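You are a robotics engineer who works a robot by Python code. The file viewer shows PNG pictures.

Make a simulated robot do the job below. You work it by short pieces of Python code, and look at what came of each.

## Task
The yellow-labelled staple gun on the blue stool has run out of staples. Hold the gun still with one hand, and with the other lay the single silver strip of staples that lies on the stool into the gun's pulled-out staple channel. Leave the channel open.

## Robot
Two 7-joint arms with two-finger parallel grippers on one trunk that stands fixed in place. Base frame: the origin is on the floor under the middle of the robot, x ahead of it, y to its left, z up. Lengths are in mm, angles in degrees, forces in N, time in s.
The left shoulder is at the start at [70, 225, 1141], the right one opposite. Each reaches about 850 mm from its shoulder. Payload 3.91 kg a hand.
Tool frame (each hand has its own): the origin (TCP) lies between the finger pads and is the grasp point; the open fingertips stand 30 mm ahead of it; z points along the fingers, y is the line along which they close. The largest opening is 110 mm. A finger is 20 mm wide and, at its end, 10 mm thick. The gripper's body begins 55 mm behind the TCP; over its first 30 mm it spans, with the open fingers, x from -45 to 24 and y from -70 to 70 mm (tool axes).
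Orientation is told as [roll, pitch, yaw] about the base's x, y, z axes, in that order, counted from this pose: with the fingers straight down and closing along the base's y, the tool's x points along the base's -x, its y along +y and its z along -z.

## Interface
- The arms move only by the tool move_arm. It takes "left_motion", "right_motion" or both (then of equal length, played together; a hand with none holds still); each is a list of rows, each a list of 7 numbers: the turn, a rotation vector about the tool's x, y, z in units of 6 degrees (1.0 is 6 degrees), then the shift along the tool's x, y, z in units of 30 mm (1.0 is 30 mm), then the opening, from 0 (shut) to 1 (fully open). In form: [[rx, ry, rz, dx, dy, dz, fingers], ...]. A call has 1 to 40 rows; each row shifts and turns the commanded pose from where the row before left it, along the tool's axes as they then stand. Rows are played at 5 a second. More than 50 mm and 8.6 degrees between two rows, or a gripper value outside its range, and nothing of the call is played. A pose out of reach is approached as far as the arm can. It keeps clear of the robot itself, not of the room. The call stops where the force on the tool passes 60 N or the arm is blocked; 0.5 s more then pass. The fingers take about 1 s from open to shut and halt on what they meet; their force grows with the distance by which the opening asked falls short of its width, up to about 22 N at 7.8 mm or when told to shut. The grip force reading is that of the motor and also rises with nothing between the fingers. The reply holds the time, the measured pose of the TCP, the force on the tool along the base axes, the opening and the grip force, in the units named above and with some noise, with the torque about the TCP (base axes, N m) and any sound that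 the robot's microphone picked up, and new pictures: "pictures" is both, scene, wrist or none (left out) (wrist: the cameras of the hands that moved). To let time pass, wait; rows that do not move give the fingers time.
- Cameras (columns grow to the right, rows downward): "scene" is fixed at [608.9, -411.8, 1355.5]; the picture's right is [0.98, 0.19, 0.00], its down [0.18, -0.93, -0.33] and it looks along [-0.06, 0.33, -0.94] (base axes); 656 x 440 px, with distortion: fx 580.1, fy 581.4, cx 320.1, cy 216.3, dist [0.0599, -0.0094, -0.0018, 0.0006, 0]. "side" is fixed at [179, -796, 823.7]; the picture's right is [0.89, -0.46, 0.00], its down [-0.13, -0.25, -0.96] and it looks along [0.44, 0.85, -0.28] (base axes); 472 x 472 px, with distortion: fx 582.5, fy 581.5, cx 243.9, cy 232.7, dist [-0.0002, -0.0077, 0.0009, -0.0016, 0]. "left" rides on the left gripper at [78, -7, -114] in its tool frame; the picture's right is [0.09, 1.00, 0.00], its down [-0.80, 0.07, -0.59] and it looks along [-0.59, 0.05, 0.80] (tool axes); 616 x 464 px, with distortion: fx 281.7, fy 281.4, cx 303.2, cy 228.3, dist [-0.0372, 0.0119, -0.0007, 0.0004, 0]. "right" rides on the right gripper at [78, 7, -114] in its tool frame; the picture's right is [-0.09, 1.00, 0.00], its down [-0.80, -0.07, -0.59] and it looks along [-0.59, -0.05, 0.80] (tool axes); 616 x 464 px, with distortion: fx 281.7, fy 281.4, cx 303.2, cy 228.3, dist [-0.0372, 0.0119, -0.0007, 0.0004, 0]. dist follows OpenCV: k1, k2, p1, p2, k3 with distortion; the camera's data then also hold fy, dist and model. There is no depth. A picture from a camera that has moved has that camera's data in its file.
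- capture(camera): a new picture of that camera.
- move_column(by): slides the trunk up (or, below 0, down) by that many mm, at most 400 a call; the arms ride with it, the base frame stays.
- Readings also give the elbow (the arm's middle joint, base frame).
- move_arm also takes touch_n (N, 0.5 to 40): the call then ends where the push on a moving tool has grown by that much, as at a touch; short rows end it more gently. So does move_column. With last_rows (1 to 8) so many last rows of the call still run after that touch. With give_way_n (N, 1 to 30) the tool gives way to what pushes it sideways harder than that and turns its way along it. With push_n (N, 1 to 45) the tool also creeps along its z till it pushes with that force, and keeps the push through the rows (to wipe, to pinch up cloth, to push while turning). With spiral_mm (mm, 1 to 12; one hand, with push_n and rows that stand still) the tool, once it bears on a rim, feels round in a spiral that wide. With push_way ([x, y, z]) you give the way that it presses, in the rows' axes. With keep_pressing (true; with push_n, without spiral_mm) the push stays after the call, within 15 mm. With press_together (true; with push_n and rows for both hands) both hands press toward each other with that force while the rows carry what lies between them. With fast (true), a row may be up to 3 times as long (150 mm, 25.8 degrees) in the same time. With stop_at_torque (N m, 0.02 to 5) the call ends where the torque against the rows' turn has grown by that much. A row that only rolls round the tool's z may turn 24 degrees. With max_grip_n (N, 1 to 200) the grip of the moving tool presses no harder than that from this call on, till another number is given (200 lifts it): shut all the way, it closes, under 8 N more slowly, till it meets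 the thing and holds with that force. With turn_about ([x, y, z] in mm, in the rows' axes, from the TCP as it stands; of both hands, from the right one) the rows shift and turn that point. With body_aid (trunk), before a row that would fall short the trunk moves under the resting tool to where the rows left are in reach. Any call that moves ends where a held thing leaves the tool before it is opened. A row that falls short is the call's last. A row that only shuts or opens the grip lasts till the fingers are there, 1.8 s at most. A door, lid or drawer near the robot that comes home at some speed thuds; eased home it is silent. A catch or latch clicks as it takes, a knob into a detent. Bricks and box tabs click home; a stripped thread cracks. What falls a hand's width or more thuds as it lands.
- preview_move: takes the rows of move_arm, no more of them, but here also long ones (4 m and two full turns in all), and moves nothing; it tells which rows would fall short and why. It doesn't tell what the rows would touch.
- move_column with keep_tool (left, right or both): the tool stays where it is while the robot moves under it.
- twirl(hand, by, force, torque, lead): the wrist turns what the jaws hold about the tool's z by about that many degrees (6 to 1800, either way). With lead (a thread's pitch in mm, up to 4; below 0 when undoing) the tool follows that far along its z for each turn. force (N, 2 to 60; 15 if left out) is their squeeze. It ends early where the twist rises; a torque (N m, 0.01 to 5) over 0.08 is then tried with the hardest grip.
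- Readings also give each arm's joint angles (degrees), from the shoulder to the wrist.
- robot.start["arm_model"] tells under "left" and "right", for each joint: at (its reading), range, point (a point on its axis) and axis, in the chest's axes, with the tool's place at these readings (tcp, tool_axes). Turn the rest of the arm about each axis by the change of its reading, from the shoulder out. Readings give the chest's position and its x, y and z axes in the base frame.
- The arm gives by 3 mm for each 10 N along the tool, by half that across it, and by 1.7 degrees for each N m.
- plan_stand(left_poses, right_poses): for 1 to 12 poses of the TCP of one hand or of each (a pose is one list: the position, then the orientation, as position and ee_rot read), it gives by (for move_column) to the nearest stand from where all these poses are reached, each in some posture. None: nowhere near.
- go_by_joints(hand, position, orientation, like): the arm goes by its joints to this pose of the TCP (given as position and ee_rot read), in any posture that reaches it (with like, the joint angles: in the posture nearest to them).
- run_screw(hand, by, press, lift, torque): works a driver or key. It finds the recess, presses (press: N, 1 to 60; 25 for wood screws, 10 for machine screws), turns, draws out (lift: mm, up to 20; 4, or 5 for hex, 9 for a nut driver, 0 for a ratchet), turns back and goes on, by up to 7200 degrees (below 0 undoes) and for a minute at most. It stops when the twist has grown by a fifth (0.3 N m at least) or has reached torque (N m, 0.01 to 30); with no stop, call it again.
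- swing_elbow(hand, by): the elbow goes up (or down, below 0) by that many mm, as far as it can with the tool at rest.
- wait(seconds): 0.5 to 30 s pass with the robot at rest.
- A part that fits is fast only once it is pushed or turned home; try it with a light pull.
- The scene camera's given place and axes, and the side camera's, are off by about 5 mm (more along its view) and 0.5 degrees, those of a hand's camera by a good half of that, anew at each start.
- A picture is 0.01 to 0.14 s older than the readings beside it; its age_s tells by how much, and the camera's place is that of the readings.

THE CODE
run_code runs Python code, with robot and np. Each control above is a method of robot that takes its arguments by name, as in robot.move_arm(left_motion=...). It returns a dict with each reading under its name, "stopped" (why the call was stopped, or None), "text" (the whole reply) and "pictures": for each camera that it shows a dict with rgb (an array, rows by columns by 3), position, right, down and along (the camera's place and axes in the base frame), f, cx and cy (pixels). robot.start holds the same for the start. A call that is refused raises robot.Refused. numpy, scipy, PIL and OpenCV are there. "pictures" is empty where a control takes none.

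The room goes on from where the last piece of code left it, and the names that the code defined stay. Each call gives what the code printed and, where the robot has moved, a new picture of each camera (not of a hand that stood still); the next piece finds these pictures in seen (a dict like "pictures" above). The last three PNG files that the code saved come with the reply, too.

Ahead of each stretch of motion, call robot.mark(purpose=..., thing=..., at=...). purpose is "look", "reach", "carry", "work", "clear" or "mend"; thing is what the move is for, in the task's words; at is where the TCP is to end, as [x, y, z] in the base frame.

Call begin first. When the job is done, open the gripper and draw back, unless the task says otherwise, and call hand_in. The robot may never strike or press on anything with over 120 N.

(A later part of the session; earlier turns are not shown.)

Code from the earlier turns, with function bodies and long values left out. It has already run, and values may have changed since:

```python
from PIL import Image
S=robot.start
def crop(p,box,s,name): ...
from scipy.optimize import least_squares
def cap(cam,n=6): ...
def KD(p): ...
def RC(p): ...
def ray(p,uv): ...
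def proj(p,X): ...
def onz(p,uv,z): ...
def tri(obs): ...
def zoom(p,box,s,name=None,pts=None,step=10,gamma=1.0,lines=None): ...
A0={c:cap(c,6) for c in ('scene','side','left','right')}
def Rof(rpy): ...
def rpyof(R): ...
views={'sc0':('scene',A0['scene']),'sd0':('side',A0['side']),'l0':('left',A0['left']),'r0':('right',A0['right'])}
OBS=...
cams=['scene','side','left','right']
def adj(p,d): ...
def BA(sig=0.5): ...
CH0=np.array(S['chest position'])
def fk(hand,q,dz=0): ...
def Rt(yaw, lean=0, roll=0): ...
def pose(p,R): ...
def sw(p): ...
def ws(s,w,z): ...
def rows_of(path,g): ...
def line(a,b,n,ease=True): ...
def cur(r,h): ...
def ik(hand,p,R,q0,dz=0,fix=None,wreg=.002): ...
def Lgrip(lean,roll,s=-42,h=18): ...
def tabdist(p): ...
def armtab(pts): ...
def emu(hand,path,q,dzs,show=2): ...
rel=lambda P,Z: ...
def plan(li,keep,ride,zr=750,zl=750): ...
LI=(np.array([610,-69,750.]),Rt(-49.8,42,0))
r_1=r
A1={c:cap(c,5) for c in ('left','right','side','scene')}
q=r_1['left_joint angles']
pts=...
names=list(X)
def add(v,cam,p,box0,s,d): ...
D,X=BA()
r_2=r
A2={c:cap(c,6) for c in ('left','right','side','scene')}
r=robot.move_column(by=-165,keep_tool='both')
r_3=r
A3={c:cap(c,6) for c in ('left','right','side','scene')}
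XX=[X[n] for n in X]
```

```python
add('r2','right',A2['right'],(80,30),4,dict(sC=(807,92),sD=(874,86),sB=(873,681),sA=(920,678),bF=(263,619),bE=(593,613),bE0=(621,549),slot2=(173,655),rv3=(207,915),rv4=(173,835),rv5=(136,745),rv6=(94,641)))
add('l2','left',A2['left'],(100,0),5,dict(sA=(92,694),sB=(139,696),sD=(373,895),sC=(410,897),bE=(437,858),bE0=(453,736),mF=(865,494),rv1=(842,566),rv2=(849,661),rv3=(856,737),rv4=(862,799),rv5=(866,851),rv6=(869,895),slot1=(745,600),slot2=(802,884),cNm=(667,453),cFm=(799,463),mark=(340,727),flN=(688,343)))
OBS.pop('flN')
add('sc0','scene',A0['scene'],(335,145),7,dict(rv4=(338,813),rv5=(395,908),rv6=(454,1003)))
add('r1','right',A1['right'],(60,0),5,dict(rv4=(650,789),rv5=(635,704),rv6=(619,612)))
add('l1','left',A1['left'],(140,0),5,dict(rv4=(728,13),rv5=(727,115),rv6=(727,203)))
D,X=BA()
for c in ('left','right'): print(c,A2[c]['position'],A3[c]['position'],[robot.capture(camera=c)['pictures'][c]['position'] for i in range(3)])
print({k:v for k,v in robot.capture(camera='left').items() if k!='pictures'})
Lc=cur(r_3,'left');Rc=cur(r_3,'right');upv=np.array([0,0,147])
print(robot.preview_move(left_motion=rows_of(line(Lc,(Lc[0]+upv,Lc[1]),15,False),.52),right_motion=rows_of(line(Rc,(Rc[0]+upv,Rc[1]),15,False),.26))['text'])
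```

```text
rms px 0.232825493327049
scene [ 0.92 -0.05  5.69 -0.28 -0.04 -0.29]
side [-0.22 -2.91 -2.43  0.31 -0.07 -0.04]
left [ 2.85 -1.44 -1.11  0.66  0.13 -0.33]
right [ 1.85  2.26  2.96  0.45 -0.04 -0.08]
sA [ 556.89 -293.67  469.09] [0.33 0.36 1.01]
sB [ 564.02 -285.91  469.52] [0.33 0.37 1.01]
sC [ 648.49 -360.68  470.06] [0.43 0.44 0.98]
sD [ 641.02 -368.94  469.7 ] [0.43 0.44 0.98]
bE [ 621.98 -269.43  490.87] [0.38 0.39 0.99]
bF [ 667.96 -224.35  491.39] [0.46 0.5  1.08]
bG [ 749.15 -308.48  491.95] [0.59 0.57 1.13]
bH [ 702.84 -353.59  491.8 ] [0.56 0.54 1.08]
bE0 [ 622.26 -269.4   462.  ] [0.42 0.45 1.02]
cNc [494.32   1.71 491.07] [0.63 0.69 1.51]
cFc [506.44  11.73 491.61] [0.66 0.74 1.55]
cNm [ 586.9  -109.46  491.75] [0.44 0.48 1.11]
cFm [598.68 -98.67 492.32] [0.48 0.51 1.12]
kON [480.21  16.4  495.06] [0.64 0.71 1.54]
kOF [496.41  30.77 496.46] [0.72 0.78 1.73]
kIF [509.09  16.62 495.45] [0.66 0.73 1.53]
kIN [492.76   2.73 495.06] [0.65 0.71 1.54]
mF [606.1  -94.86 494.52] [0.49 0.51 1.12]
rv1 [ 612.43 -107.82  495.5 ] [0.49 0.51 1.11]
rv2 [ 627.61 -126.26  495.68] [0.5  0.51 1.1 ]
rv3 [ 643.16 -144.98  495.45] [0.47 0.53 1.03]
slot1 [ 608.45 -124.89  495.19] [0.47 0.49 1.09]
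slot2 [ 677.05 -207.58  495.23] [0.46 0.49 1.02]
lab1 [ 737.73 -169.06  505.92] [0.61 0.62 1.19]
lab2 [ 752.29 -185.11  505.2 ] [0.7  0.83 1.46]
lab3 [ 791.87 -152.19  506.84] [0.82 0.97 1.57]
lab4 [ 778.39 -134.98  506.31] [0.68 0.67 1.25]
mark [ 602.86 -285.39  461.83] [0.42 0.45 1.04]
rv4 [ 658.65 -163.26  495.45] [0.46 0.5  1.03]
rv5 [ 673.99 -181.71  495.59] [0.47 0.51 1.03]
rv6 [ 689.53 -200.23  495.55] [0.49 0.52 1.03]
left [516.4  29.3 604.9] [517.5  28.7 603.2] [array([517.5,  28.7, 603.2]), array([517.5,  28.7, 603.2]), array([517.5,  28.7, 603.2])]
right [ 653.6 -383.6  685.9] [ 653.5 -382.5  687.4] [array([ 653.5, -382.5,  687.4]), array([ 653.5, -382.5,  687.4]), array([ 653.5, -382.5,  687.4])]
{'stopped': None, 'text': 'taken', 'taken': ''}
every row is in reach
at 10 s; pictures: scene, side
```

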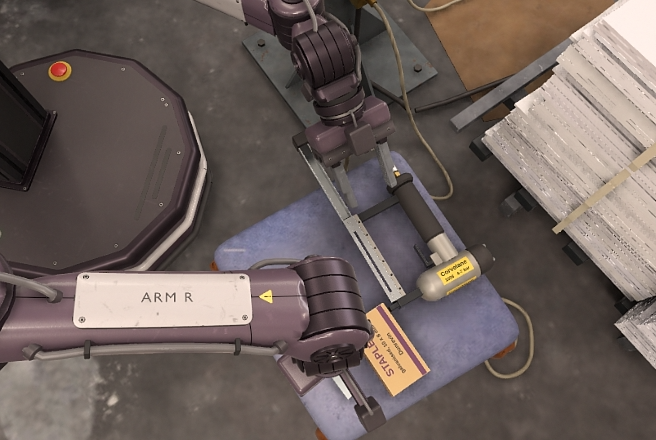

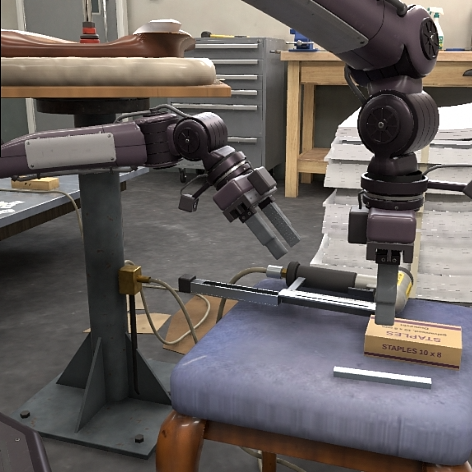

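```python
r=robot.move_column(by=-145,keep_tool='both');print(r['text']);r_4=r
print(armtab(fk('left',r['left_joint angles'],r['chest position'][2]-CH0[2])[2]))
```

```text
t: 10.8
left_position: [608.6, -66.8, 571.3]
left_ee_rot: [0.0, -42.0, -49.7]
left_ft_force: [1.0, -0.1, -0.2]
left_ft_torque: [-0.01, 0.01, 0.02]
left_finger_gap: 55.8
left_grasp_force: 0.1
left_joint angles: [23.9, -9.1, -14.5, 74.0, -37.2, -56.7, 5.3]
left_elbow: [207.6, 173.0, 678.0]
left hand out of reach, approached as far as the arm can: row 1
right_position: [599.5, -328.0, 573.0]
right_ee_rot: [-0.1, 0.2, 138.8]
right_ft_force: [0.8, 0.5, 0.6]
right_ft_torque: [-0.02, 0.02, -0.01]
right_finger_gap: 29.1
right_grasp_force: 0.0
right_joint angles: [88.7, 35.3, -111.1, 56.1, -70.7, 10.8, -25.9]
right_elbow: [324.4, -382.8, 923.4]
trunk travel left (down, up): [-431.0, 509.0]
chest position: [5.4, -1.7, 939.8]
chest axes: [[1.0, 0.0, -0.0047], [0.0, 1.0, 0.0015], [0.0047, -0.0015, 1.0]]
[130, 118, 118, 150]
at 11 s; pictures: scene, side
```

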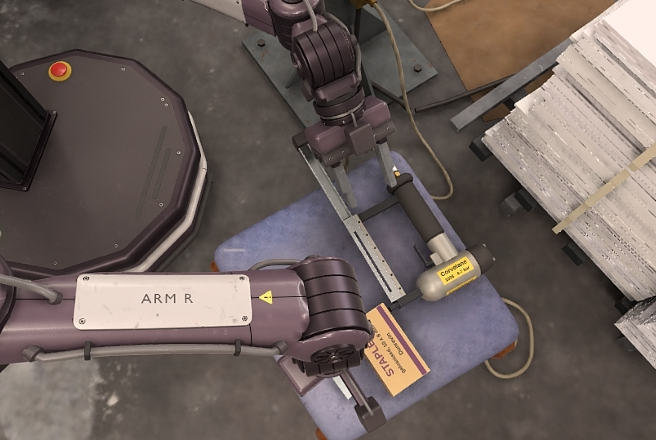

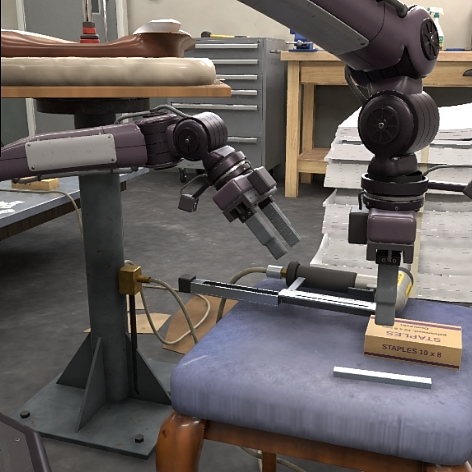

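```python
def BA(sig=0.4,quiet=False):
    names=list(OBS);hv=[v for v,(c,p) in views.items() if c in('left','right')];nv=len(hv)
    X0=np.array([tri([(views[v][1],uv) for v,uv in OBS[n].items()])[0] for n in names])
    pri=np.array([[3,3,5,.35,.35,.35]]*2+[[2,2,2.5,.3,.3,.3]]*2);pv=np.array([.8,.8,.8,.06,.06,.06])
    k=24+6*nv
    def cam(v,x):
        c,p=views[v];d=x[:24].reshape(4,6)[cams.index(c)]
        if v in hv: d=d+x[24:k].reshape(nv,6)[hv.index(v)]
        return adj(p,d)
    def res(x):
        X=x[k:].reshape(-1,3)
        r=[(x[:24].reshape(4,6)/pri).ravel(),(x[24:k].reshape(nv,6)/pv).ravel()]
        for v in views:
            idx=[i for i,n in enumerate(names) if v in OBS[n]]
            if idx: r.append(((proj(cam(v,x),X[idx])-np.array([OBS[names[i]][v] for i in idx]))/sig).ravel())
        return np.concatenate(r)
    s=least_squares(res,np.r_[np.zeros(k),X0.ravel()],loss='soft_l1',f_scale=2)
    C=np.linalg.inv(s.jac.T@s.jac); sd=np.sqrt(np.diag(C))[k:].reshape(-1,3)
    D=dict(zip(cams,s.x[:24].reshape(4,6)));X=dict(zip(names,s.x[k:].reshape(-1,3)))
    print('rms px',np.sqrt(np.mean(s.fun[k:]**2))*sig)
    for c in cams: print(c,D[c])
    for i,v in enumerate(hv): print(v,s.x[24:k].reshape(nv,6)[i])
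    if not quiet:
        for i,n in enumerate(names): print(n,X[n],sd[i])
    return D,X,{v:cam(v,s.x) for v in views}
D,X,V=BA()
M0=(X['cNm']+X['cFm'])/2;M1=(X['cNc']+X['cFc'])/2;print(M0,M1);ZR=M0[2];M0=M0*[1,1,0]
U=(M1*[1,1,0]-M0);U/=np.linalg.norm(U);W=np.array([U[1],-U[0],0]);YAW=np.degrees(np.arctan2(-U[1],-U[0]));print('yaw',YAW, [sw(X[n]) for n in ('rv1','rv6')])
# grip cylinder from silhouettes
cv_=lambda a,b,x0,y0,s:((a+.5)/s-.5+x0,(b+.5)/s-.5+y0)
sil=[('l2',cv_(470,570,280,0,5)),('l2',cv_(367,782,280,0,5)),('l2',cv_(735,628,280,0,5)),('l2',cv_(560,822,280,0,5)),
 ('sc0',cv_(455,408,335,145,7)),('sc0',cv_(637,683,335,145,7)),('sc0',cv_(545,265,335,145,7)),('sc0',cv_(763,600,335,145,7)),
 ('sd0',cv_(340,127,260,250,8)),('sd0',cv_(750,178,260,250,8)),('r1',cv_(397,738,60,0,5)),('r1',cv_(459,982,60,0,5)),('l1',cv_(1079,45,140,0,5)),('l1',cv_(1245,10,140,0,5))]
def f(x):
    a=ws(0,x[0],x[1]);b=ws(-90,x[2],x[3]);ax=(b-a)/np.linalg.norm(b-a);o=[]
    for v,uv in sil:
        c,d=ray(V[v],uv);n=np.cross(ax,d);o.append(abs((c-a)@n)/np.linalg.norm(n)-x[4])
    return o
s=least_squares(f,[106,484,106,484,17]);print('grip',s.x,s.fun)
def ons(p,uv,s0):
    o,d=ray(p,uv);t=(s0-(o-M0)@U)/(d@U);return sw(o+t*d)
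for nm,ab in dict(floorN=(688,343),floorF=(776,350),rimNin=(676,454),rimNout=(659,452),rimFin=(792,463),rimFout=(807,464),topN=(660,481),topF=(810,490)).items():
    print(nm,ons(V['l2'],cv_(*ab,100,0,5),0))
print('pusher',[sw(onz(V['l0'],cv_(a,b,185,165,10),ZR-1.5)) for a,b in ((790,292),(843,352))],sw(onz(V['sd0'],cv_(345,198,170,262,10),ZR-1.5)))
```

```text
rms px 0.213306618603301
scene [ 1.   -0.36  6.06 -0.23 -0.01 -0.23]
side [ 0.02 -2.14 -3.25  0.34 -0.03 -0.08]
left [ 2.03 -0.49 -1.6   0.35 -0.03 -0.27]
right [ 2.28  2.16  3.71  0.32  0.01 -0.04]
l0 [-0.17  0.12 -0.23  0.01  0.01  0.03]
r0 [-0.08  0.12  0.07 -0.    0.01 -0.  ]
r1 [ 0.15  0.25  0.55  0.01 -0.01 -0.01]
l1 [ 0.15  0.5   0.41  0.   -0.   -0.05]
r2 [ 0.25 -0.07 -0.29  0.    0.    0.01]
l2 [ 0.31 -0.75 -0.33 -0.   -0.01  0.01]
sA [ 556.54 -293.94  467.72] [0.65 0.68 1.66]
sB [ 563.67 -286.16  468.14] [0.66 0.68 1.66]
sC [ 648.44 -360.95  468.28] [0.84 0.83 1.72]
sD [ 640.94 -369.23  467.93] [0.83 0.83 1.72]
bE [ 621.75 -269.53  489.45] [0.76 0.73 1.63]
bF [ 667.84 -224.3   490.02] [0.88 0.81 1.67]
bG [ 749.22 -308.4   490.18] [1.11 0.93 1.77]
bH [ 702.81 -353.64  490.14] [1.   0.9  1.73]
bE0 [ 622.03 -269.48  460.39] [0.78 0.75 1.71]
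cNc [493.71   1.53 489.88] [0.89 1.14 1.88]
cFc [505.85  11.58 490.37] [0.92 1.19 1.91]
cNm [ 586.42 -109.64  490.5 ] [0.78 0.85 1.64]
cFm [598.26 -98.78 491.02] [0.82 0.89 1.64]
kON [479.6   16.2  493.88] [0.9  1.19 1.9 ]
kOF [495.85  30.65 495.14] [0.96 1.25 2.02]
kIF [508.5   16.49 494.2 ] [0.92 1.2  1.89]
kIN [492.17   2.54 493.87] [0.9  1.16 1.9 ]
mF [605.73 -94.95 493.21] [0.84 0.9  1.64]
rv1 [ 612.07 -107.9   494.18] [0.84 0.88 1.63]
rv2 [ 627.3  -126.29  494.32] [0.86 0.86 1.63]
rv3 [ 642.89 -144.88  494.13] [0.86 0.85 1.62]
slot1 [ 608.06 -125.    493.89] [0.82 0.84 1.63]
slot2 [ 676.95 -207.44  493.79] [0.9  0.82 1.64]
lab1 [ 737.68 -168.84  504.41] [1.1  0.97 1.73]
lab2 [ 752.19 -184.92  503.6 ] [1.16 1.05 1.89]
lab3 [ 791.84 -151.9   505.2 ] [1.31 1.19 1.97]
lab4 [ 778.43 -134.59  504.68] [1.22 1.07 1.78]
mark [ 602.57 -285.53  460.29] [0.75 0.75 1.71]
rv4 [ 658.46 -163.14  494.14] [0.88 0.84 1.63]
rv5 [ 673.85 -181.54  494.23] [0.91 0.84 1.64]
rv6 [ 689.46 -200.02  494.14] [0.94 0.85 1.65]
[ 592.34 -104.21  490.76] [499.78   6.56 490.13]
yaw -50.11766252628056 [array([-15.49,  12.77, 494.18]), array([-135.8 ,   13.09,  494.14])]
grip [106.84 482.56 106.23 483.63  16.78] [ 1.56 -0.56  0.93  1.12  0.88 -0.25  0.22 -0.15 -0.66 -0.37  0.48 -1.45 -0.54 -1.2 ]
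floorN [  0.    -7.11 475.14]
floorF [ -0.     3.77 474.98]
rimNin [ -0.    -6.93 490.94]
rimNout [ -0.    -8.99 490.87]
rimFin [ -0.     7.14 490.78]
rimFout [  0.     8.96 490.74]
topN [ -0.    -8.44 494.85]
topF [ -0.     9.63 494.29]
pusher [array([125.11,  -5.41, 489.26]), array([124.99,   7.21, 489.26])] [126.54   4.25 489.26]
at 11 s; pictures: none, as the robot has not moved
```

```python
LP=(ws(-24,107.5,548),Rt(YAW,42,-3))
rows=rows_of(line(cur(r_4,'left'),LP,6),.52)
t=robot.preview_move(left_motion=rows)['text'];print(t)
if t.startswith('every'):
    robot.mark(purpose='reach',thing='staple gun',at=[float(x) for x in LP[0]])
    r=robot.move_arm(left_motion=rows);print(LP[0],r['text']);r_5=r
    print(armtab(fk('left',r['left_joint angles'],r['chest position'][2]-CH0[2])[2]))
```

```text
every row is in reach
[690.22 -53.7  548.  ] t: 12.3
left_position: [691.9, -54.9, 546.1]
left_ee_rot: [-4.2, -41.7, -47.4]
left_ft_force: [-0.1, 0.0, 0.2]
left_ft_torque: [0.0, 0.01, 0.02]
left_finger_gap: 55.8
left_grasp_force: 0.0
left_joint angles: [43.9, -10.3, -7.9, 40.2, -35.5, -45.0, -2.3]
left_elbow: [287.8, 166.7, 737.5]
right_position: [599.5, -328.0, 572.5]
right_ee_rot: [-0.1, 0.2, 138.8]
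right_ft_force: [-0.1, 0.2, 0.4]
right_ft_torque: [-0.02, 0.0, -0.01]
right_finger_gap: 29.1
right_grasp_force: 0.0
right_joint angles: [88.7, 35.4, -111.1, 56.2, -70.6, 10.7, -25.8]
right_elbow: [324.4, -382.8, 923.4]
left joints allow a turn about the tool's z of: [290.0, -20.0]
trunk travel left (down, up): [-431.0, 509.0]
chest position: [5.1, -1.5, 938.4]
chest axes: [[1.0, 0.0, -0.0053], [0.0, 1.0, 0.0014], [0.0053, -0.0014, 1.0]]
[105, 89, 90, 118]
at 12 s; pictures: scene, left, side
```

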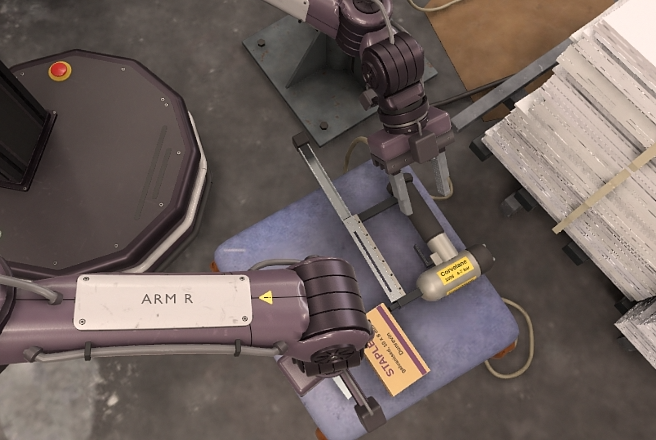

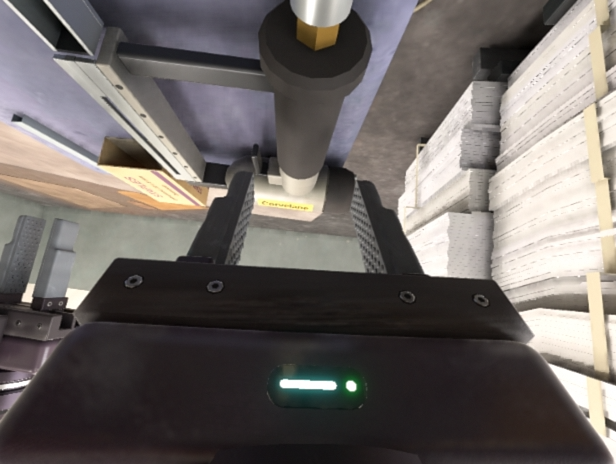

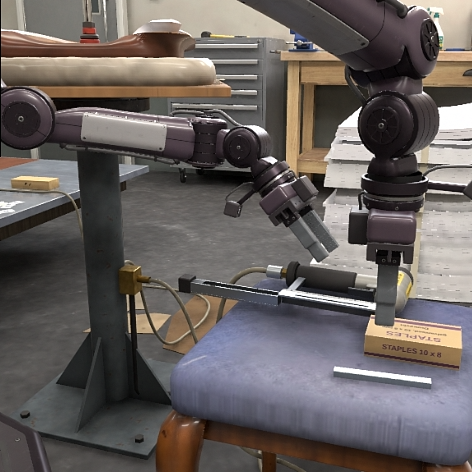

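```python
A5={c:cap(c,6) for c in ('left','right','side','scene')}
def Lgrip(lean,roll,s=-30,h=17):
    R=Rt(YAW,lean,-roll); a=np.radians(roll)
    return ws(s,106.5+h*np.sin(a),483+h*np.cos(a)),R
SC=(X['sA']+X['sB']+X['sC']+X['sD'])/4;sd_=(X['sA']+X['sB']-X['sC']-X['sD'])/2;SY=np.degrees(np.arctan2(sd_[1],sd_[0]));print(SC,SY,np.linalg.norm(sd_))
for ride,keep in ((40,0),(40,30),(40,60),(0,60),(0,110)):
  for roll in (6,12):
    Lc=cur(r_5,'left');Rc=cur(r_5,'right');k=np.array([0,0,keep]);up=np.array([0,0,ride+keep]);LG=Lgrip(42,roll)
    lp=line(Lc,(Lc[0]+k,Lc[1]),4)+line((Lc[0]+k,Lc[1]),(LG[0]+up,LG[1]),4)[1:]
    b=(np.r_[SC[:2],494]+up,Rt(SY));a2=(b[0]+[0,0,60],b[1]);c=(ws(62,0,550)+up,Rt(YAW+180));d=(ws(62,0,521)+up,c[1])
    rp=line(Rc,(Rc[0]+k,Rc[1]),4)+line((Rc[0]+k,Rc[1]),b,4)[1:]+line(b,a2,3)[1:]+line(a2,c,9)[1:]+line(c,d,3)[1:]
    lp+=[lp[-1]]*(len(rp)-len(lp))
    q,e=ik('left',*LG,r_5['left_joint angles'],-205-ride-keep)
    print(ride,keep,roll,q,round(e,1),robot.preview_move(left_motion=rows_of(lp,.52),right_motion=rows_of(rp,.26))['text'])
zoom(A5['left'],(0,0,420,240),3,'a.png',step=20,gamma=.7,pts=proj(adj(A5['left'],D['left']),[X[n] for n in X if n[0]!='k' and n not in('cNc','cFc')]+[ws(s_,106.5+w_,483) for s_ in (-20,-50,-90) for w_ in (-17,0,17)]))
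```

```text
[ 602.4  -327.57  468.02] 138.42126315500653 113.07596222000652
40 0 6 [ 47.59 -12.29  -2.09  31.75 -33.75 -44.4   -7.53] 0.0 every row is in reach
40 0 12 [ 53.25 -12.58   5.95  21.35 -34.73 -44.61 -10.34] 0.0 every row is in reach
40 30 6 [ 47.46 -10.8   -5.54  37.54 -39.39 -46.7    1.4 ] 0.0 every row is in reach
40 30 12 [ 52.55 -10.88  -0.31  28.15 -42.54 -45.52   2.08] 0.0 every row is in reach
40 60 6 [ 47.67 -10.65  -5.37  42.26 -43.28 -50.37   6.3 ] 0.0 every row is in reach
40 60 12 [ 51.75 -11.19   0.52  34.41 -46.24 -50.14   6.73] 0.0 every row is in reach
0 60 6 [ 47.67 -10.86  -5.59  35.53 -38.18 -45.26  -0.17] 0.0 every row is in reach
0 60 12 [ 52.62 -11.4    1.33  26.14 -40.25 -45.18  -1.54] 0.0 every row is in reach
0 110 6 [ 47.95 -10.63  -5.26  43.49 -44.62 -51.46   7.94] 0.0 every row is in reach
0 110 12 [ 51.94 -11.11   0.36  35.8  -47.77 -51.07   8.77] 0.0 every row is in reach
at 12 s; pictures: scene, side, a.png
```

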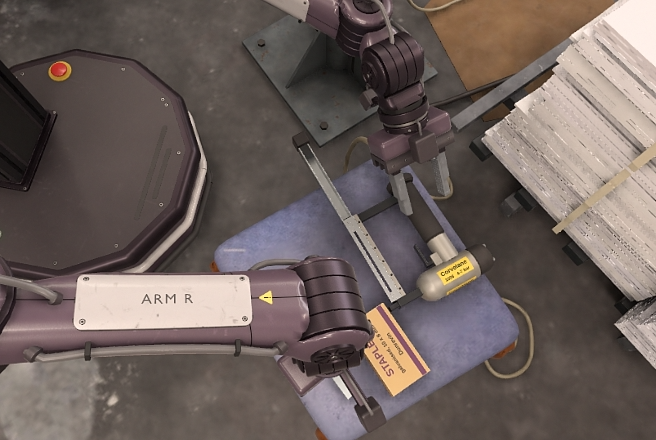

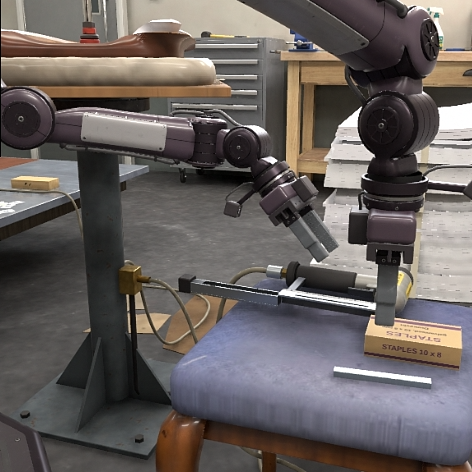

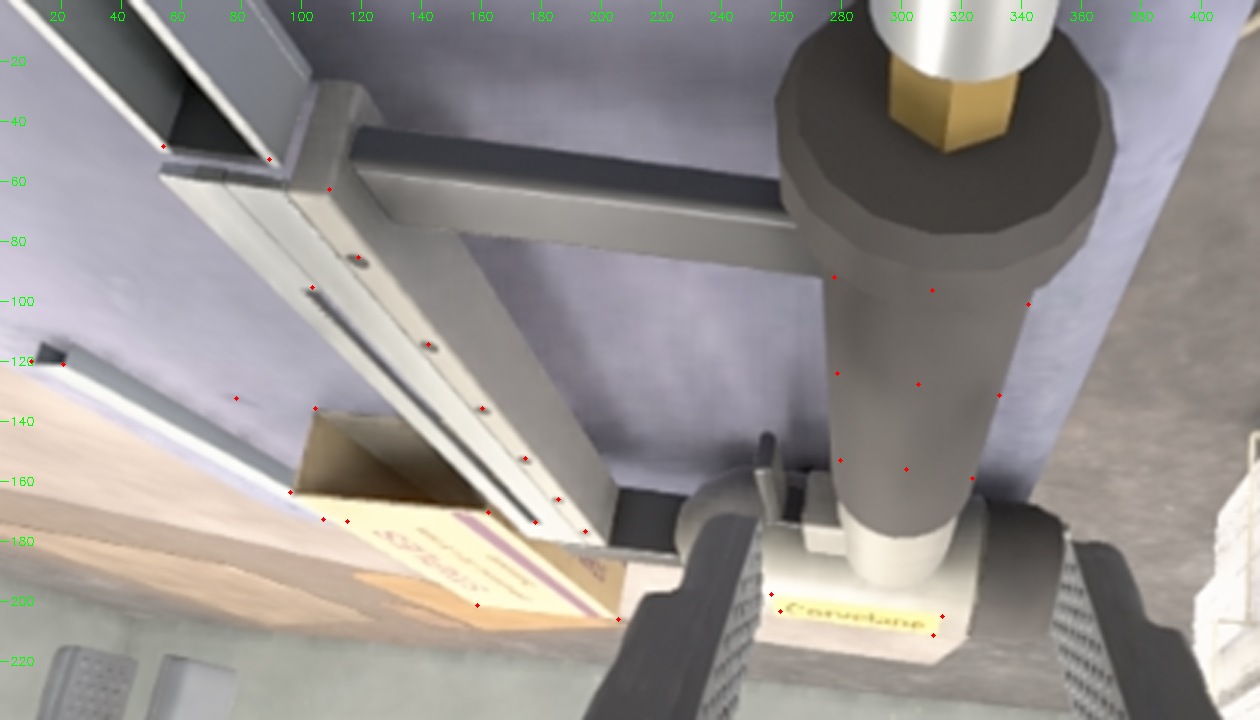

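```python
from scipy.spatial import cKDTree
def boxpts(lo,hi,st=3):
    g=[np.linspace(a,b,int((b-a)/st)+2) for a,b in zip(lo,hi)];P=np.array(np.meshgrid(*g)).reshape(3,-1).T
    return P[np.any((P==lo)|(P==hi),1)]
def cyl(rad,z0,z1): return np.array([[rad*np.cos(a),rad*np.sin(a),z] for a in np.linspace(0,6.28,80) for z in np.arange(z0,z1+1,3)])
HP=np.vstack([boxpts([-24,-60,-108],[24,60,-55]),boxpts([-45,-16,-95],[-24,16,-58]),cyl(42,-140,-108),boxpts([66,-22,-140],[102,22,-105]),boxpts([-14,-34,-55],[14,34,-43]),cyl(55,-230,-160)])
def clr(a,b):
    return cKDTree(HP@a[1].T+a[0]).query(HP@b[1].T+b[0],distance_upper_bound=60)[0].min()
for lean in (42,47):
  for roll in (9,13):
    for s_ in (-30,-38,-44):
        LG=Lgrip(lean,roll,s_,15)
        q,e=ik('left',*LG,r_5['left_joint angles'],-205-44)
        low=min((LG[0]+LG[1]@[x,y,30])[2] for x in(-10,10) for y in (-38,38))
        print(lean,roll,s_,'q4',q[3].round(),round(e,1),'low',low.round(),'cam',(HP@LG[1].T+LG[0])[:,2].min().round(),[clr(LG,(ws(62.5+o,0,521),Rt(YAW+180))).round(1) for o in (0,8,16)])
```

```text
42 9 -30 q4 28.0 0.0 low 463.0 cam 504.0 [np.float64(0.5), np.float64(0.6), np.float64(0.9)]
42 9 -38 q4 23.0 0.0 low 463.0 cam 504.0 [np.float64(0.6), np.float64(0.9), np.float64(5.7)]
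42 9 -44 q4 19.0 0.0 low 463.0 cam 504.0 [np.float64(1.4), np.float64(4.3), np.float64(10.0)]
42 13 -30 q4 20.0 0.0 low 461.0 cam 502.0 [np.float64(6.2), np.float64(6.3), np.float64(6.3)]
42 13 -38 q4 13.0 0.0 low 461.0 cam 502.0 [np.float64(6.3), np.float64(6.3), np.float64(6.7)]
42 13 -44 q4 8.0 0.0 low 461.0 cam 502.0 [np.float64(6.3), np.float64(6.3), np.float64(10.5)]
47 9 -30 q4 31.0 0.0 low 464.0 cam 491.0 [np.float64(1.0), np.float64(1.1), np.float64(1.4)]
47 9 -38 q4 26.0 0.0 low 464.0 cam 491.0 [np.float64(1.1), np.float64(1.4), np.float64(7.1)]
47 9 -44 q4 21.0 0.0 low 464.0 cam 491.0 [np.float64(1.3), np.float64(5.7), np.float64(11.4)]
47 13 -30 q4 25.0 0.0 low 462.0 cam 490.0 [np.float64(6.3), np.float64(6.3), np.float64(6.3)]
47 13 -38 q4 19.0 0.0 low 462.0 cam 490.0 [np.float64(6.3), np.float64(6.3), np.float64(7.5)]
47 13 -44 q4 14.0 0.0 low 462.0 cam 490.0 [np.float64(6.3), np.float64(6.9), np.float64(10.6)]
at 12 s; pictures: none, as the robot has not moved
```

```python
r=robot.move_column(by=-140,keep_tool='both');print(r['text']);r_6=r
DZ=-636-r['trunk travel left (down, up)'][0];print(DZ)
print(armtab(fk('left',r['left_joint angles'],DZ)[2]))
```

```text
t: 14.9
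left_position: [691.5, -55.4, 549.4]
left_ee_rot: [-4.0, -41.9, -47.3]
left_ft_force: [0.2, 0.3, 0.3]
left_ft_torque: [0.01, -0.02, 0.01]
left_finger_gap: 55.8
left_grasp_force: 0.1
left_joint angles: [47.5, -14.7, 1.0, 56.6, -49.3, -65.7, 10.2]
left_elbow: [297.2, 151.3, 618.7]
right_position: [599.0, -327.8, 572.9]
right_ee_rot: [-0.1, 0.2, 138.8]
right_ft_force: [0.0, -0.1, 0.4]
right_ft_torque: [0.02, 0.01, 0.0]
right_finger_gap: 29.1
right_grasp_force: 0.1
right_joint angles: [105.6, 37.1, -112.8, 61.7, -83.9, 16.8, -25.8]
right_elbow: [312.6, -391.3, 855.9]
trunk travel left (down, up): [-291.0, 649.0]
chest position: [5.1, -1.2, 798.7]
chest axes: [[1.0, 0.0, -0.0051], [0.0, 1.0, 0.0015], [0.0051, -0.0015, 1.0]]
-345.0
[129, 107, 107, 119]
at 15 s; pictures: scene, side
```

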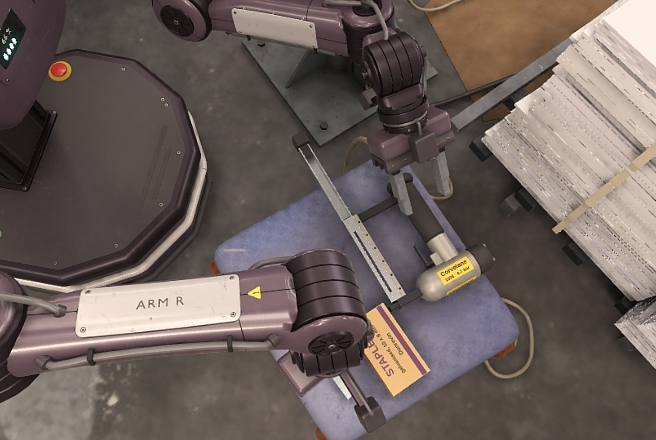

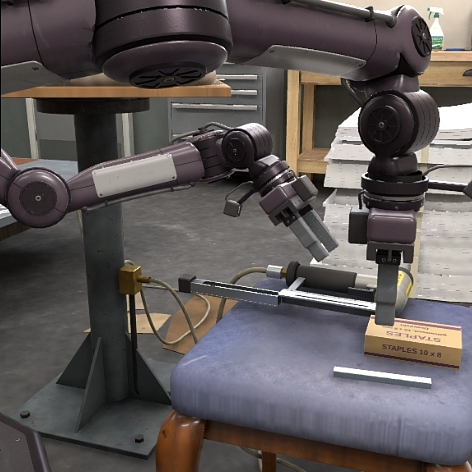

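```python
A6={c:cap(c,6) for c in ('left','right','side','scene')}
for lean in (38,43):
  for roll in (16,20,24):
    for s_ in (-40,-47):
        LG=Lgrip(lean,roll,s_,18)
        q,e=ik('left',*LG,r_6['left_joint angles'],DZ)
        tips=[sw(LG[0]+LG[1]@[x,y,30]) for x in(-10,10) for y in (-35,35)];low=min(tips,key=lambda t:t[2])
        Lc=cur(r_6,'left');Rc=cur(r_6,'right');lp=line(Lc,LG,5)
        b=(np.r_[SC[:2],494],Rt(SY));a2=(b[0]+[0,0,60],b[1]);c=(ws(70,0,545),Rt(YAW+180));d=(ws(70,0,521),c[1])
        rp=line(Rc,b,5)+line(b,a2,3)[1:]+line(a2,c,9)[1:]+line(c,d,3)[1:];lp+=[lp[-1]]*(len(rp)-len(lp))
        print(lean,roll,s_,'q4',q[3].round(),round(e,1),'low',low.round(),'cam',(HP@LG[1].T+LG[0])[:,2].min().round(),[float(clr(LG,(ws(62.5+o,0,521),Rt(YAW+180))).round(1)) for o in (0,8,16)],armtab(fk('left',q,DZ)[2]),robot.preview_move(left_motion=rows_of(lp,.45),right_motion=rows_of(rp,.26))['text'][:150])
```

```text
38 16 -40 q4 31.0 0.0 low [-51. 137. 462.] cam 511.0 [10.6, 12.8, 16.0] [127, 141, 140, 150] every row is in reach
38 16 -47 q4 26.0 0.0 low [-58. 137. 462.] cam 511.0 [12.5, 15.5, 20.8] [124, 136, 139, 154] every row is in reach
38 20 -40 q4 24.0 0.0 low [-51. 135. 460.] cam 506.0 [16.3, 19.1, 22.3] [121, 132, 140, 151] every row is in reach
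38 20 -47 q4 20.0 0.0 low [-58. 135. 460.] cam 506.0 [18.7, 21.9, 26.0] [118, 126, 139, 155] every row is in reach
38 24 -40 q4 16.0 0.0 low [-51. 134. 458.] cam 501.0 [22.0, 25.0, 28.7] [112, 116, 140, 153] every row is in reach
38 24 -47 q4 12.0 0.0 low [-58. 134. 458.] cam 501.0 [24.5, 28.2, 32.0] [109, 110, 139, 157] every row is in reach
43 16 -40 q4 39.0 0.0 low [-53. 137. 463.] cam 501.0 [10.3, 10.4, 11.6] [132, 156, 150, 153] every row is in reach
43 16 -47 q4 32.0 0.0 low [-60. 137. 463.] cam 501.0 [10.4, 11.3, 15.1] [127, 149, 149, 156] every row is in reach
43 20 -40 q4 32.0 0.0 low [-53. 136. 461.] cam 499.0 [15.5, 15.8, 17.8] [128, 152, 150, 153] every row is in reach
43 20 -47 q4 31.0 0.0 low [-60. 136. 461.] cam 499.0 [15.7, 17.4, 20.5] [129, 152, 152, 157] every row is in reach
43 24 -40 q4 25.0 0.0 low [-53. 134. 459.] cam 497.0 [20.4, 21.3, 23.8] [122, 140, 151, 155] every row is in reach
43 24 -47 q4 24.0 0.0 low [-60. 134. 459.] cam 497.0 [21.1, 23.4, 26.6] [124, 141, 152, 159] every row is in reach
at 15 s; pictures: scene, side
```

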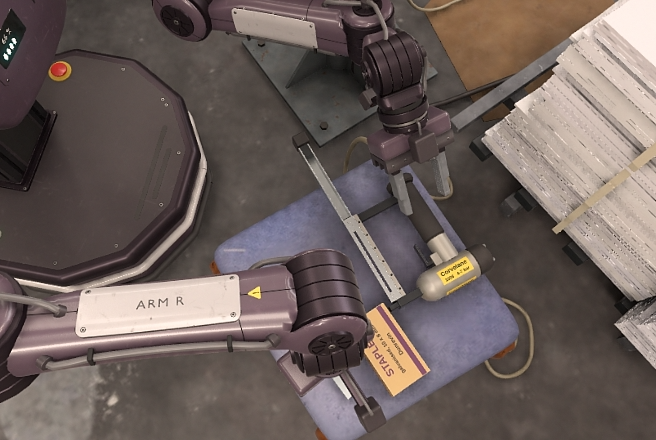

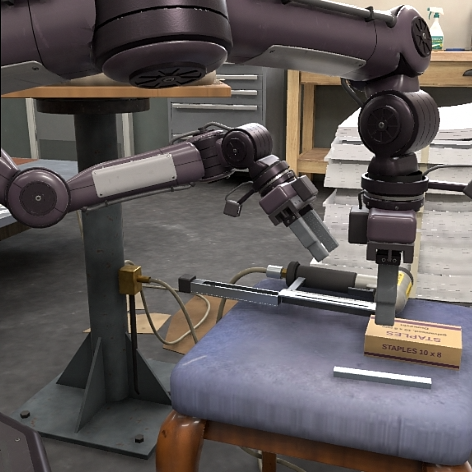

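```python
def toolcam(p,r,h):
    # camera in tool frame, with mount correction
    t,R=cur(r,h);q=dict(p);q['position']=R.T@(p['position']-t)
    for k in('right','down','along'): q[k]=R.T@p[k]
    return adj(q,D[h])
for h,fn in(('right','a.png'),('left','b.png')):
    tc=toolcam(A6[h],r_6,h);g=r_6[h+'_finger_gap']/2;print(tc['position'],tc['right'],tc['along'])
    L=[proj(tc,[[10,y,-20],[10,y,30],[-10,y,30],[-10,y,-20]]) for y in(-g,g)]
    zoom(A6[h],(200,150,420,280),6,fn,step=20,gamma=.6,lines=L)
```

```text
[  73.5     7.2  -113.05] [-0.09  1.   -0.  ] [-0.6  -0.05  0.8 ]
[  78.25   -4.44 -115.9 ] [ 0.08  1.   -0.  ] [-0.6   0.05  0.8 ]
at 15 s; pictures: a.png, b.png
```

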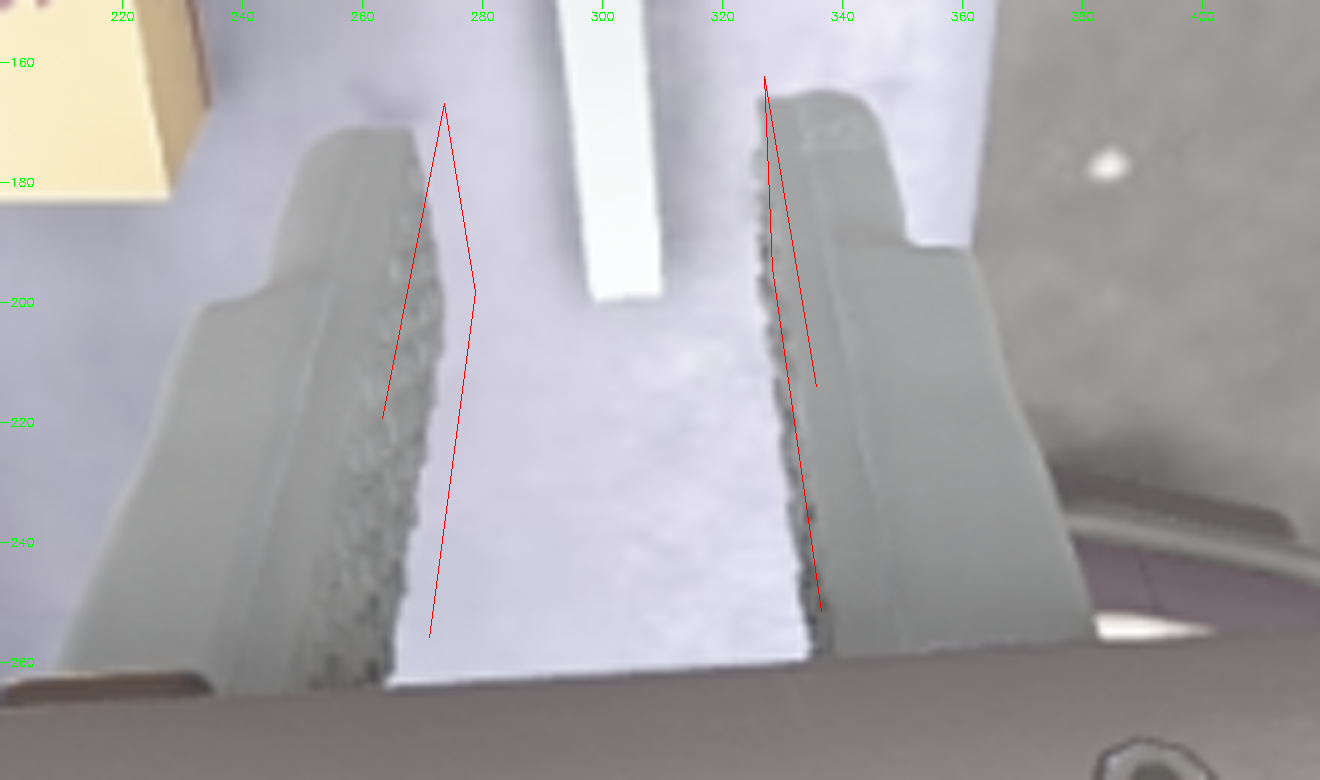

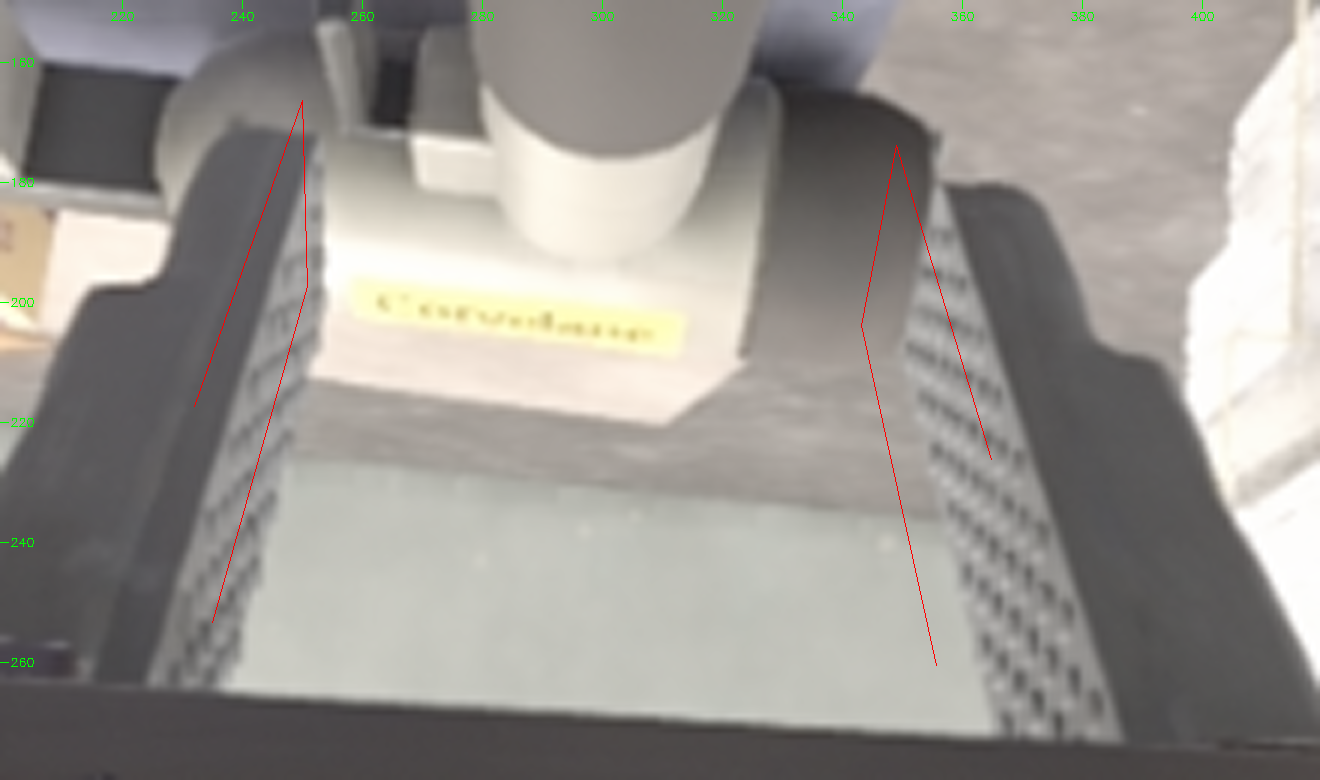

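```python
def mount(h):
    t,R=cur(S,h);p=S['pictures'][h];q=dict(p);q['position']=np.array([78,7 if h=='right' else -7,-114.])
    for k in('right','down','along'): q[k]=R.T@p[k]
    print(h,R.T@(p['position']-t));return q
MT={h:mount(h) for h in('left','right')}
SCR={'right':[(100,297),(181,293),(393,281),(483,274)],'left':[(133,281),(215,286),(407,297),(481,300)]}
ims=[np.hstack([zoom(A6[h],(u-15,v-13,u+15,v+13),10,step=5,gamma=.6) for u,v in SCR[h]]) for h in SCR]
Image.fromarray(np.vstack(ims)).save('a.png')
ims=[zoom(A0[h],(u-15,v-13,u+15,v+13),10,step=5,gamma=.8) for h,(u,v) in (('right',(194,178)),('right',(403,161)),('left',(203,169)),('left',(402,184)))]
Image.fromarray(np.hstack(ims)).save('b.png')
ims=[zoom(A1['side'],(370,120,430,180),8),zoom(A2['side'],(355,285,415,345),8)]
Image.fromarray(np.hstack(ims)).save('c.png')
for rr in (r_1,r_2):
    t,R=cur(rr,'right');print(proj(V['sd0'],[t+R@[x,y,30] for x in(-10,10) for y in(14.5,24.5)]))
```

```text
left [  78.59   -6.84 -115.18]
right [  76.68    8.53 -114.37]
[[384.91 165.43]
 [384.72 167.12]
 [404.81 166.19]
 [404.95 167.9 ]]
[[373.14 322.31]
 [372.8  326.11]
 [391.37 324.12]
 [391.29 327.97]]
at 15 s; pictures: a.png, b.png, c.png
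```

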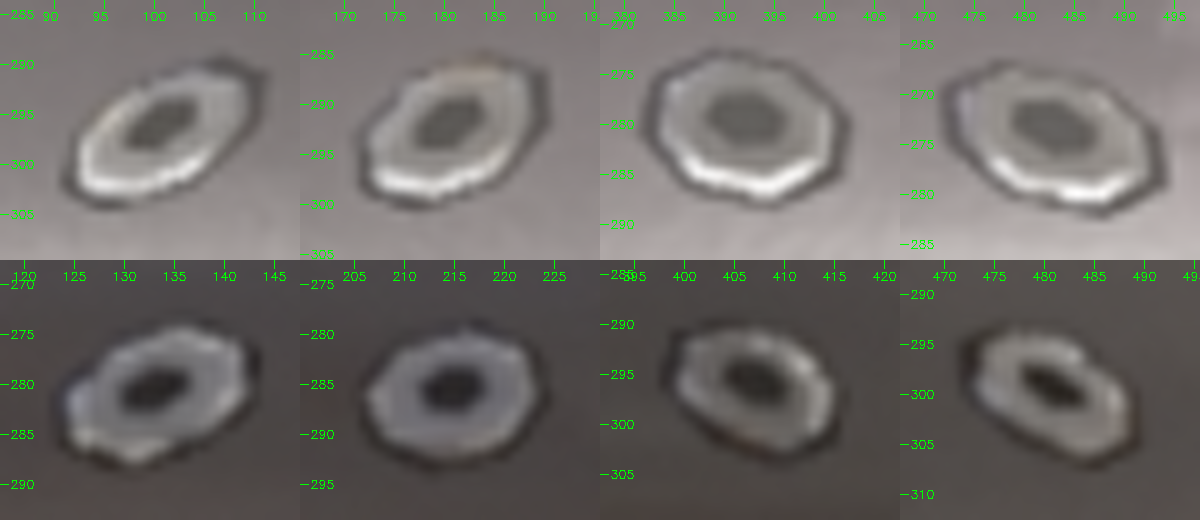

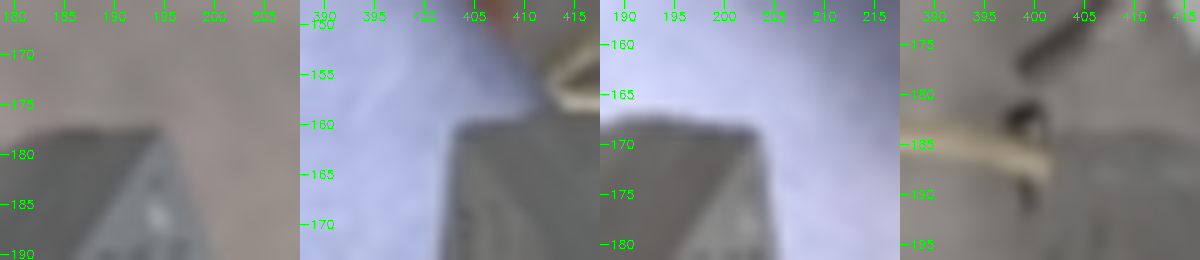

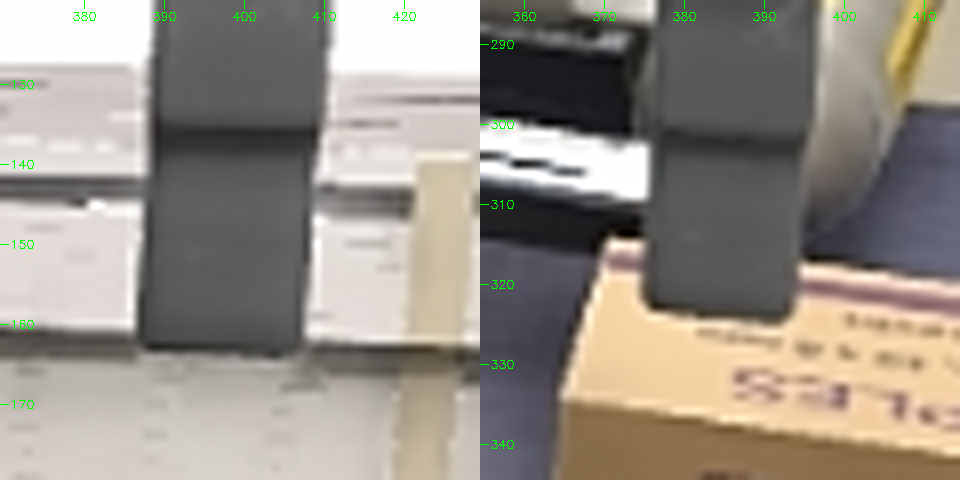

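```python
SCR={'right':[(100.8,296),(180.7,291.9),(392,279.5),(483,272.9)],'left':[(133,280.5),(215,285.4),(407,296),(481,299.3)]}
TIP={'right':[(110,(194.8,177.2),(403,160.2)),(29.1,(268.3,171.3),(325.8,165.8))],'left':[(110,(203.5,168.6),(402.3,184.3)),(55.8,(252.3,171.9),(355.3,180.1))]}
def tipw(rr,h,x): t,R=cur(rr,h);return t+R@x
KN=[('sd0',tipw(r_1,'right',[0,22,30]),(397,163.6)),('sd0',tipw(r_2,'right',[0,22,30]),(384.3,324.2)),
    ('sd0',tipw(S,'right',[0,-62,30]),(180,168.6)),('sd0',tipw(S,'right',[0,56,30]),(137.8,150.8)),('sd0',tipw(S,'left',[0,-62,30]),(109.8,149.3)),('sd0',tipw(S,'left',[0,56,30]),(89.5,138.8))]
def BA(sig=0.4,show=()):
    names=list(OBS);hv=[v for v,(c,p) in views.items() if c in('left','right')];nv=len(hv)
    X0=np.array([tri([(views[v][1],uv) for v,uv in OBS[n].items()])[0] for n in names])
    pri=np.array([[3,3,5,.35,.35,.35]]*2+[[2,2,2.5,.3,.3,.3]]*2);pv=np.array([.8,.8,.8,.06,.06,.06])
    k0=24+6*nv;k=k0+7;T0=np.array([24,45,25,-66,10,30,.5]);Ts=np.array([1,5,5,5,.5,.5,1])
    def cam(v,x):
        c,p=views[v];d=x[:24].reshape(4,6)[cams.index(c)]
        if v in hv: d=d+x[24:k0].reshape(nv,6)[hv.index(v)]
        return adj(p,d)
    def res(x):
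        X=x[k:].reshape(-1,3);T=x[k0:k]
        r=[(x[:24].reshape(4,6)/pri).ravel(),(x[24:k0].reshape(nv,6)/pv).ravel(),(T-T0)/Ts]
        for v in views:
            idx=[i for i,n in enumerate(names) if v in OBS[n]]
            if idx: r.append(((proj(cam(v,x),X[idx])-np.array([OBS[names[i]][v] for i in idx]))/sig).ravel())
        for h in('left','right'):
            tc=adj(MT[h],x[:24].reshape(4,6)[cams.index(h)])
            r.append(((proj(tc,[[T[0],y,T[3]] for y in(-T[1],-T[2],T[2],T[1])])-SCR[h])/.8).ravel())
            for g,a,b in TIP[h]: r.append(((proj(tc,[[T[4],y*(g/2+T[6]),T[5]] for y in(-1,1)])-[a,b])/.6).ravel())
        for v,Pw,uv in KN: r.append((proj(cam(v,x),Pw)[0]-uv)/1.)
        return np.concatenate(r)
    s=least_squares(res,np.r_[np.zeros(k0),T0,X0.ravel()],loss='soft_l1',f_scale=2)
    C=np.linalg.inv(s.jac.T@s.jac); sd=np.sqrt(np.diag(C))[k:].reshape(-1,3)
    D=dict(zip(cams,s.x[:24].reshape(4,6)));X=dict(zip(names,s.x[k:].reshape(-1,3)))
    print('rms',np.sqrt(np.mean(s.fun[k:]**2)),'T',s.x[k0:k],'tail',s.fun[-44:])
    for c in cams: print(c,D[c])
    for i,v in enumerate(hv): print(v,s.x[24:k0].reshape(nv,6)[i])
    for i,n in enumerate(names):
        if n in show: print(n,X[n],sd[i])
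    return D,X,{v:cam(v,s.x) for v in views}
add('l5','left',A5['left'],(0,0),3,dict(rv1=(358,261),rv2=(430,347),rv3=(483,409),rv4=(525,460),rv5=(557,500),rv6=(585,532),cNm=(167,150),cFm=(277,164),slot1=(313,291),bE=(293,492),sA=(34,364),sB=(64,365)))
D,X,V=BA(show=('sA','sB','sC','sD','cNm','cFm','cNc','cFc','mark','bE0','rv1'))
M0=(X['cNm']+X['cFm'])/2;M1=(X['cNc']+X['cFc'])/2;print(M0,M1);ZR=M0[2];M0=M0*[1,1,0]
U=(M1*[1,1,0]-M0);U/=np.linalg.norm(U);W=np.array([U[1],-U[0],0]);YAW=np.degrees(np.arctan2(-U[1],-U[0]));print('yaw',YAW)
sil+= [('l5',cv_(823,290,0,0,3)),('l5',cv_(835,480,0,0,3)),('l5',cv_(1030,305,0,0,3)),('l5',cv_(973,480,0,0,3))]
s=least_squares(f,[106,484,106,484,17]);print('grip',s.x,s.fun);GR=s.x
SC=(X['sA']+X['sB']+X['sC']+X['sD'])/4;sd_=(X['sA']+X['sB']-X['sC']-X['sD'])/2;SY=np.degrees(np.arctan2(sd_[1],sd_[0]));print(SC,SY,np.linalg.norm(sd_))
```

```text
rms 0.5421494133210225 T [ 24.05  45.55  24.96 -64.89   9.67  29.78   0.9 ] tail [-0.29 -0.11 -0.06  0.11 -0.06 -0.15 -0.54  0.07 -0.41 -0.01  0.04 -0.64  0.73  0.59  0.53  0.13 -0.34  0.4  -0.04  0.1  -0.06 -0.44 -0.16  0.04  0.61  0.21 -0.03 -0.64
 -0.05 -0.62  0.26  0.44 -0.95  0.64 -1.31  0.17 -0.56  0.84  0.24  0.41  0.81 -0.64  0.53 -0.56]
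scene [ 0.7   0.08 11.62 -0.17  0.04 -0.23]
side [-0.68  1.24  0.24  0.27 -0.07 -0.02]
left [-0.4  -2.1  -0.49  0.3  -0.11 -0.29]
right [ 2.33  0.55  6.32  0.36 -0.03 -0.01]
l0 [-0.24  0.38  0.28  0.03 -0.01  0.04]
r0 [-0.64 -0.03  0.4  -0.01  0.04 -0.01]
r1 [ 0.64  0.43  0.92  0.02 -0.03 -0.02]
l1 [ 0.31  0.11  0.54 -0.01 -0.01 -0.06]
r2 [ 0.84  0.67 -0.39  0.02 -0.    0.02]
l2 [ 0.68 -0.64 -0.27 -0.    0.01  0.01]
l5 [ 0.45 -0.1  -1.06 -0.    0.01  0.  ]
sA [ 555.8  -294.31  466.51] [0.44 0.49 0.68]
sB [ 562.7  -286.48  466.77] [0.44 0.49 0.67]
sC [ 647.2  -360.85  466.93] [0.48 0.55 0.76]
sD [ 639.75 -369.1   466.58] [0.49 0.56 0.77]
bE0 [ 620.85 -269.87  459.13] [0.47 0.53 0.72]
cNc [493.16  -0.2  488.31] [0.61 0.65 0.88]
cFc [505.25   9.82 488.8 ] [0.64 0.68 0.94]
cNm [ 585.33 -110.9   489.18] [0.43 0.49 0.62]
cFm [ 597.47 -100.26  489.39] [0.43 0.51 0.63]
rv1 [ 610.63 -109.1   493.09] [0.44 0.5  0.62]
mark [ 601.49 -285.85  459.02] [0.48 0.54 0.74]
[ 591.4  -105.58  489.29] [499.21   4.81 488.56]
yaw -50.13228530725411
grip [105.61 482.06 105.6  482.68  16.86] [ 1.2  -0.69  0.83  0.93  0.44 -0.37  0.36 -0.36 -1.26 -0.72  0.42 -1.71 -0.79 -1.18  1.35  0.54  0.54  0.45]
[ 601.36 -327.68  466.7 ] 138.47661903909338 112.50240354695008
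at 15 s; pictures: none, as the robot has not moved
```

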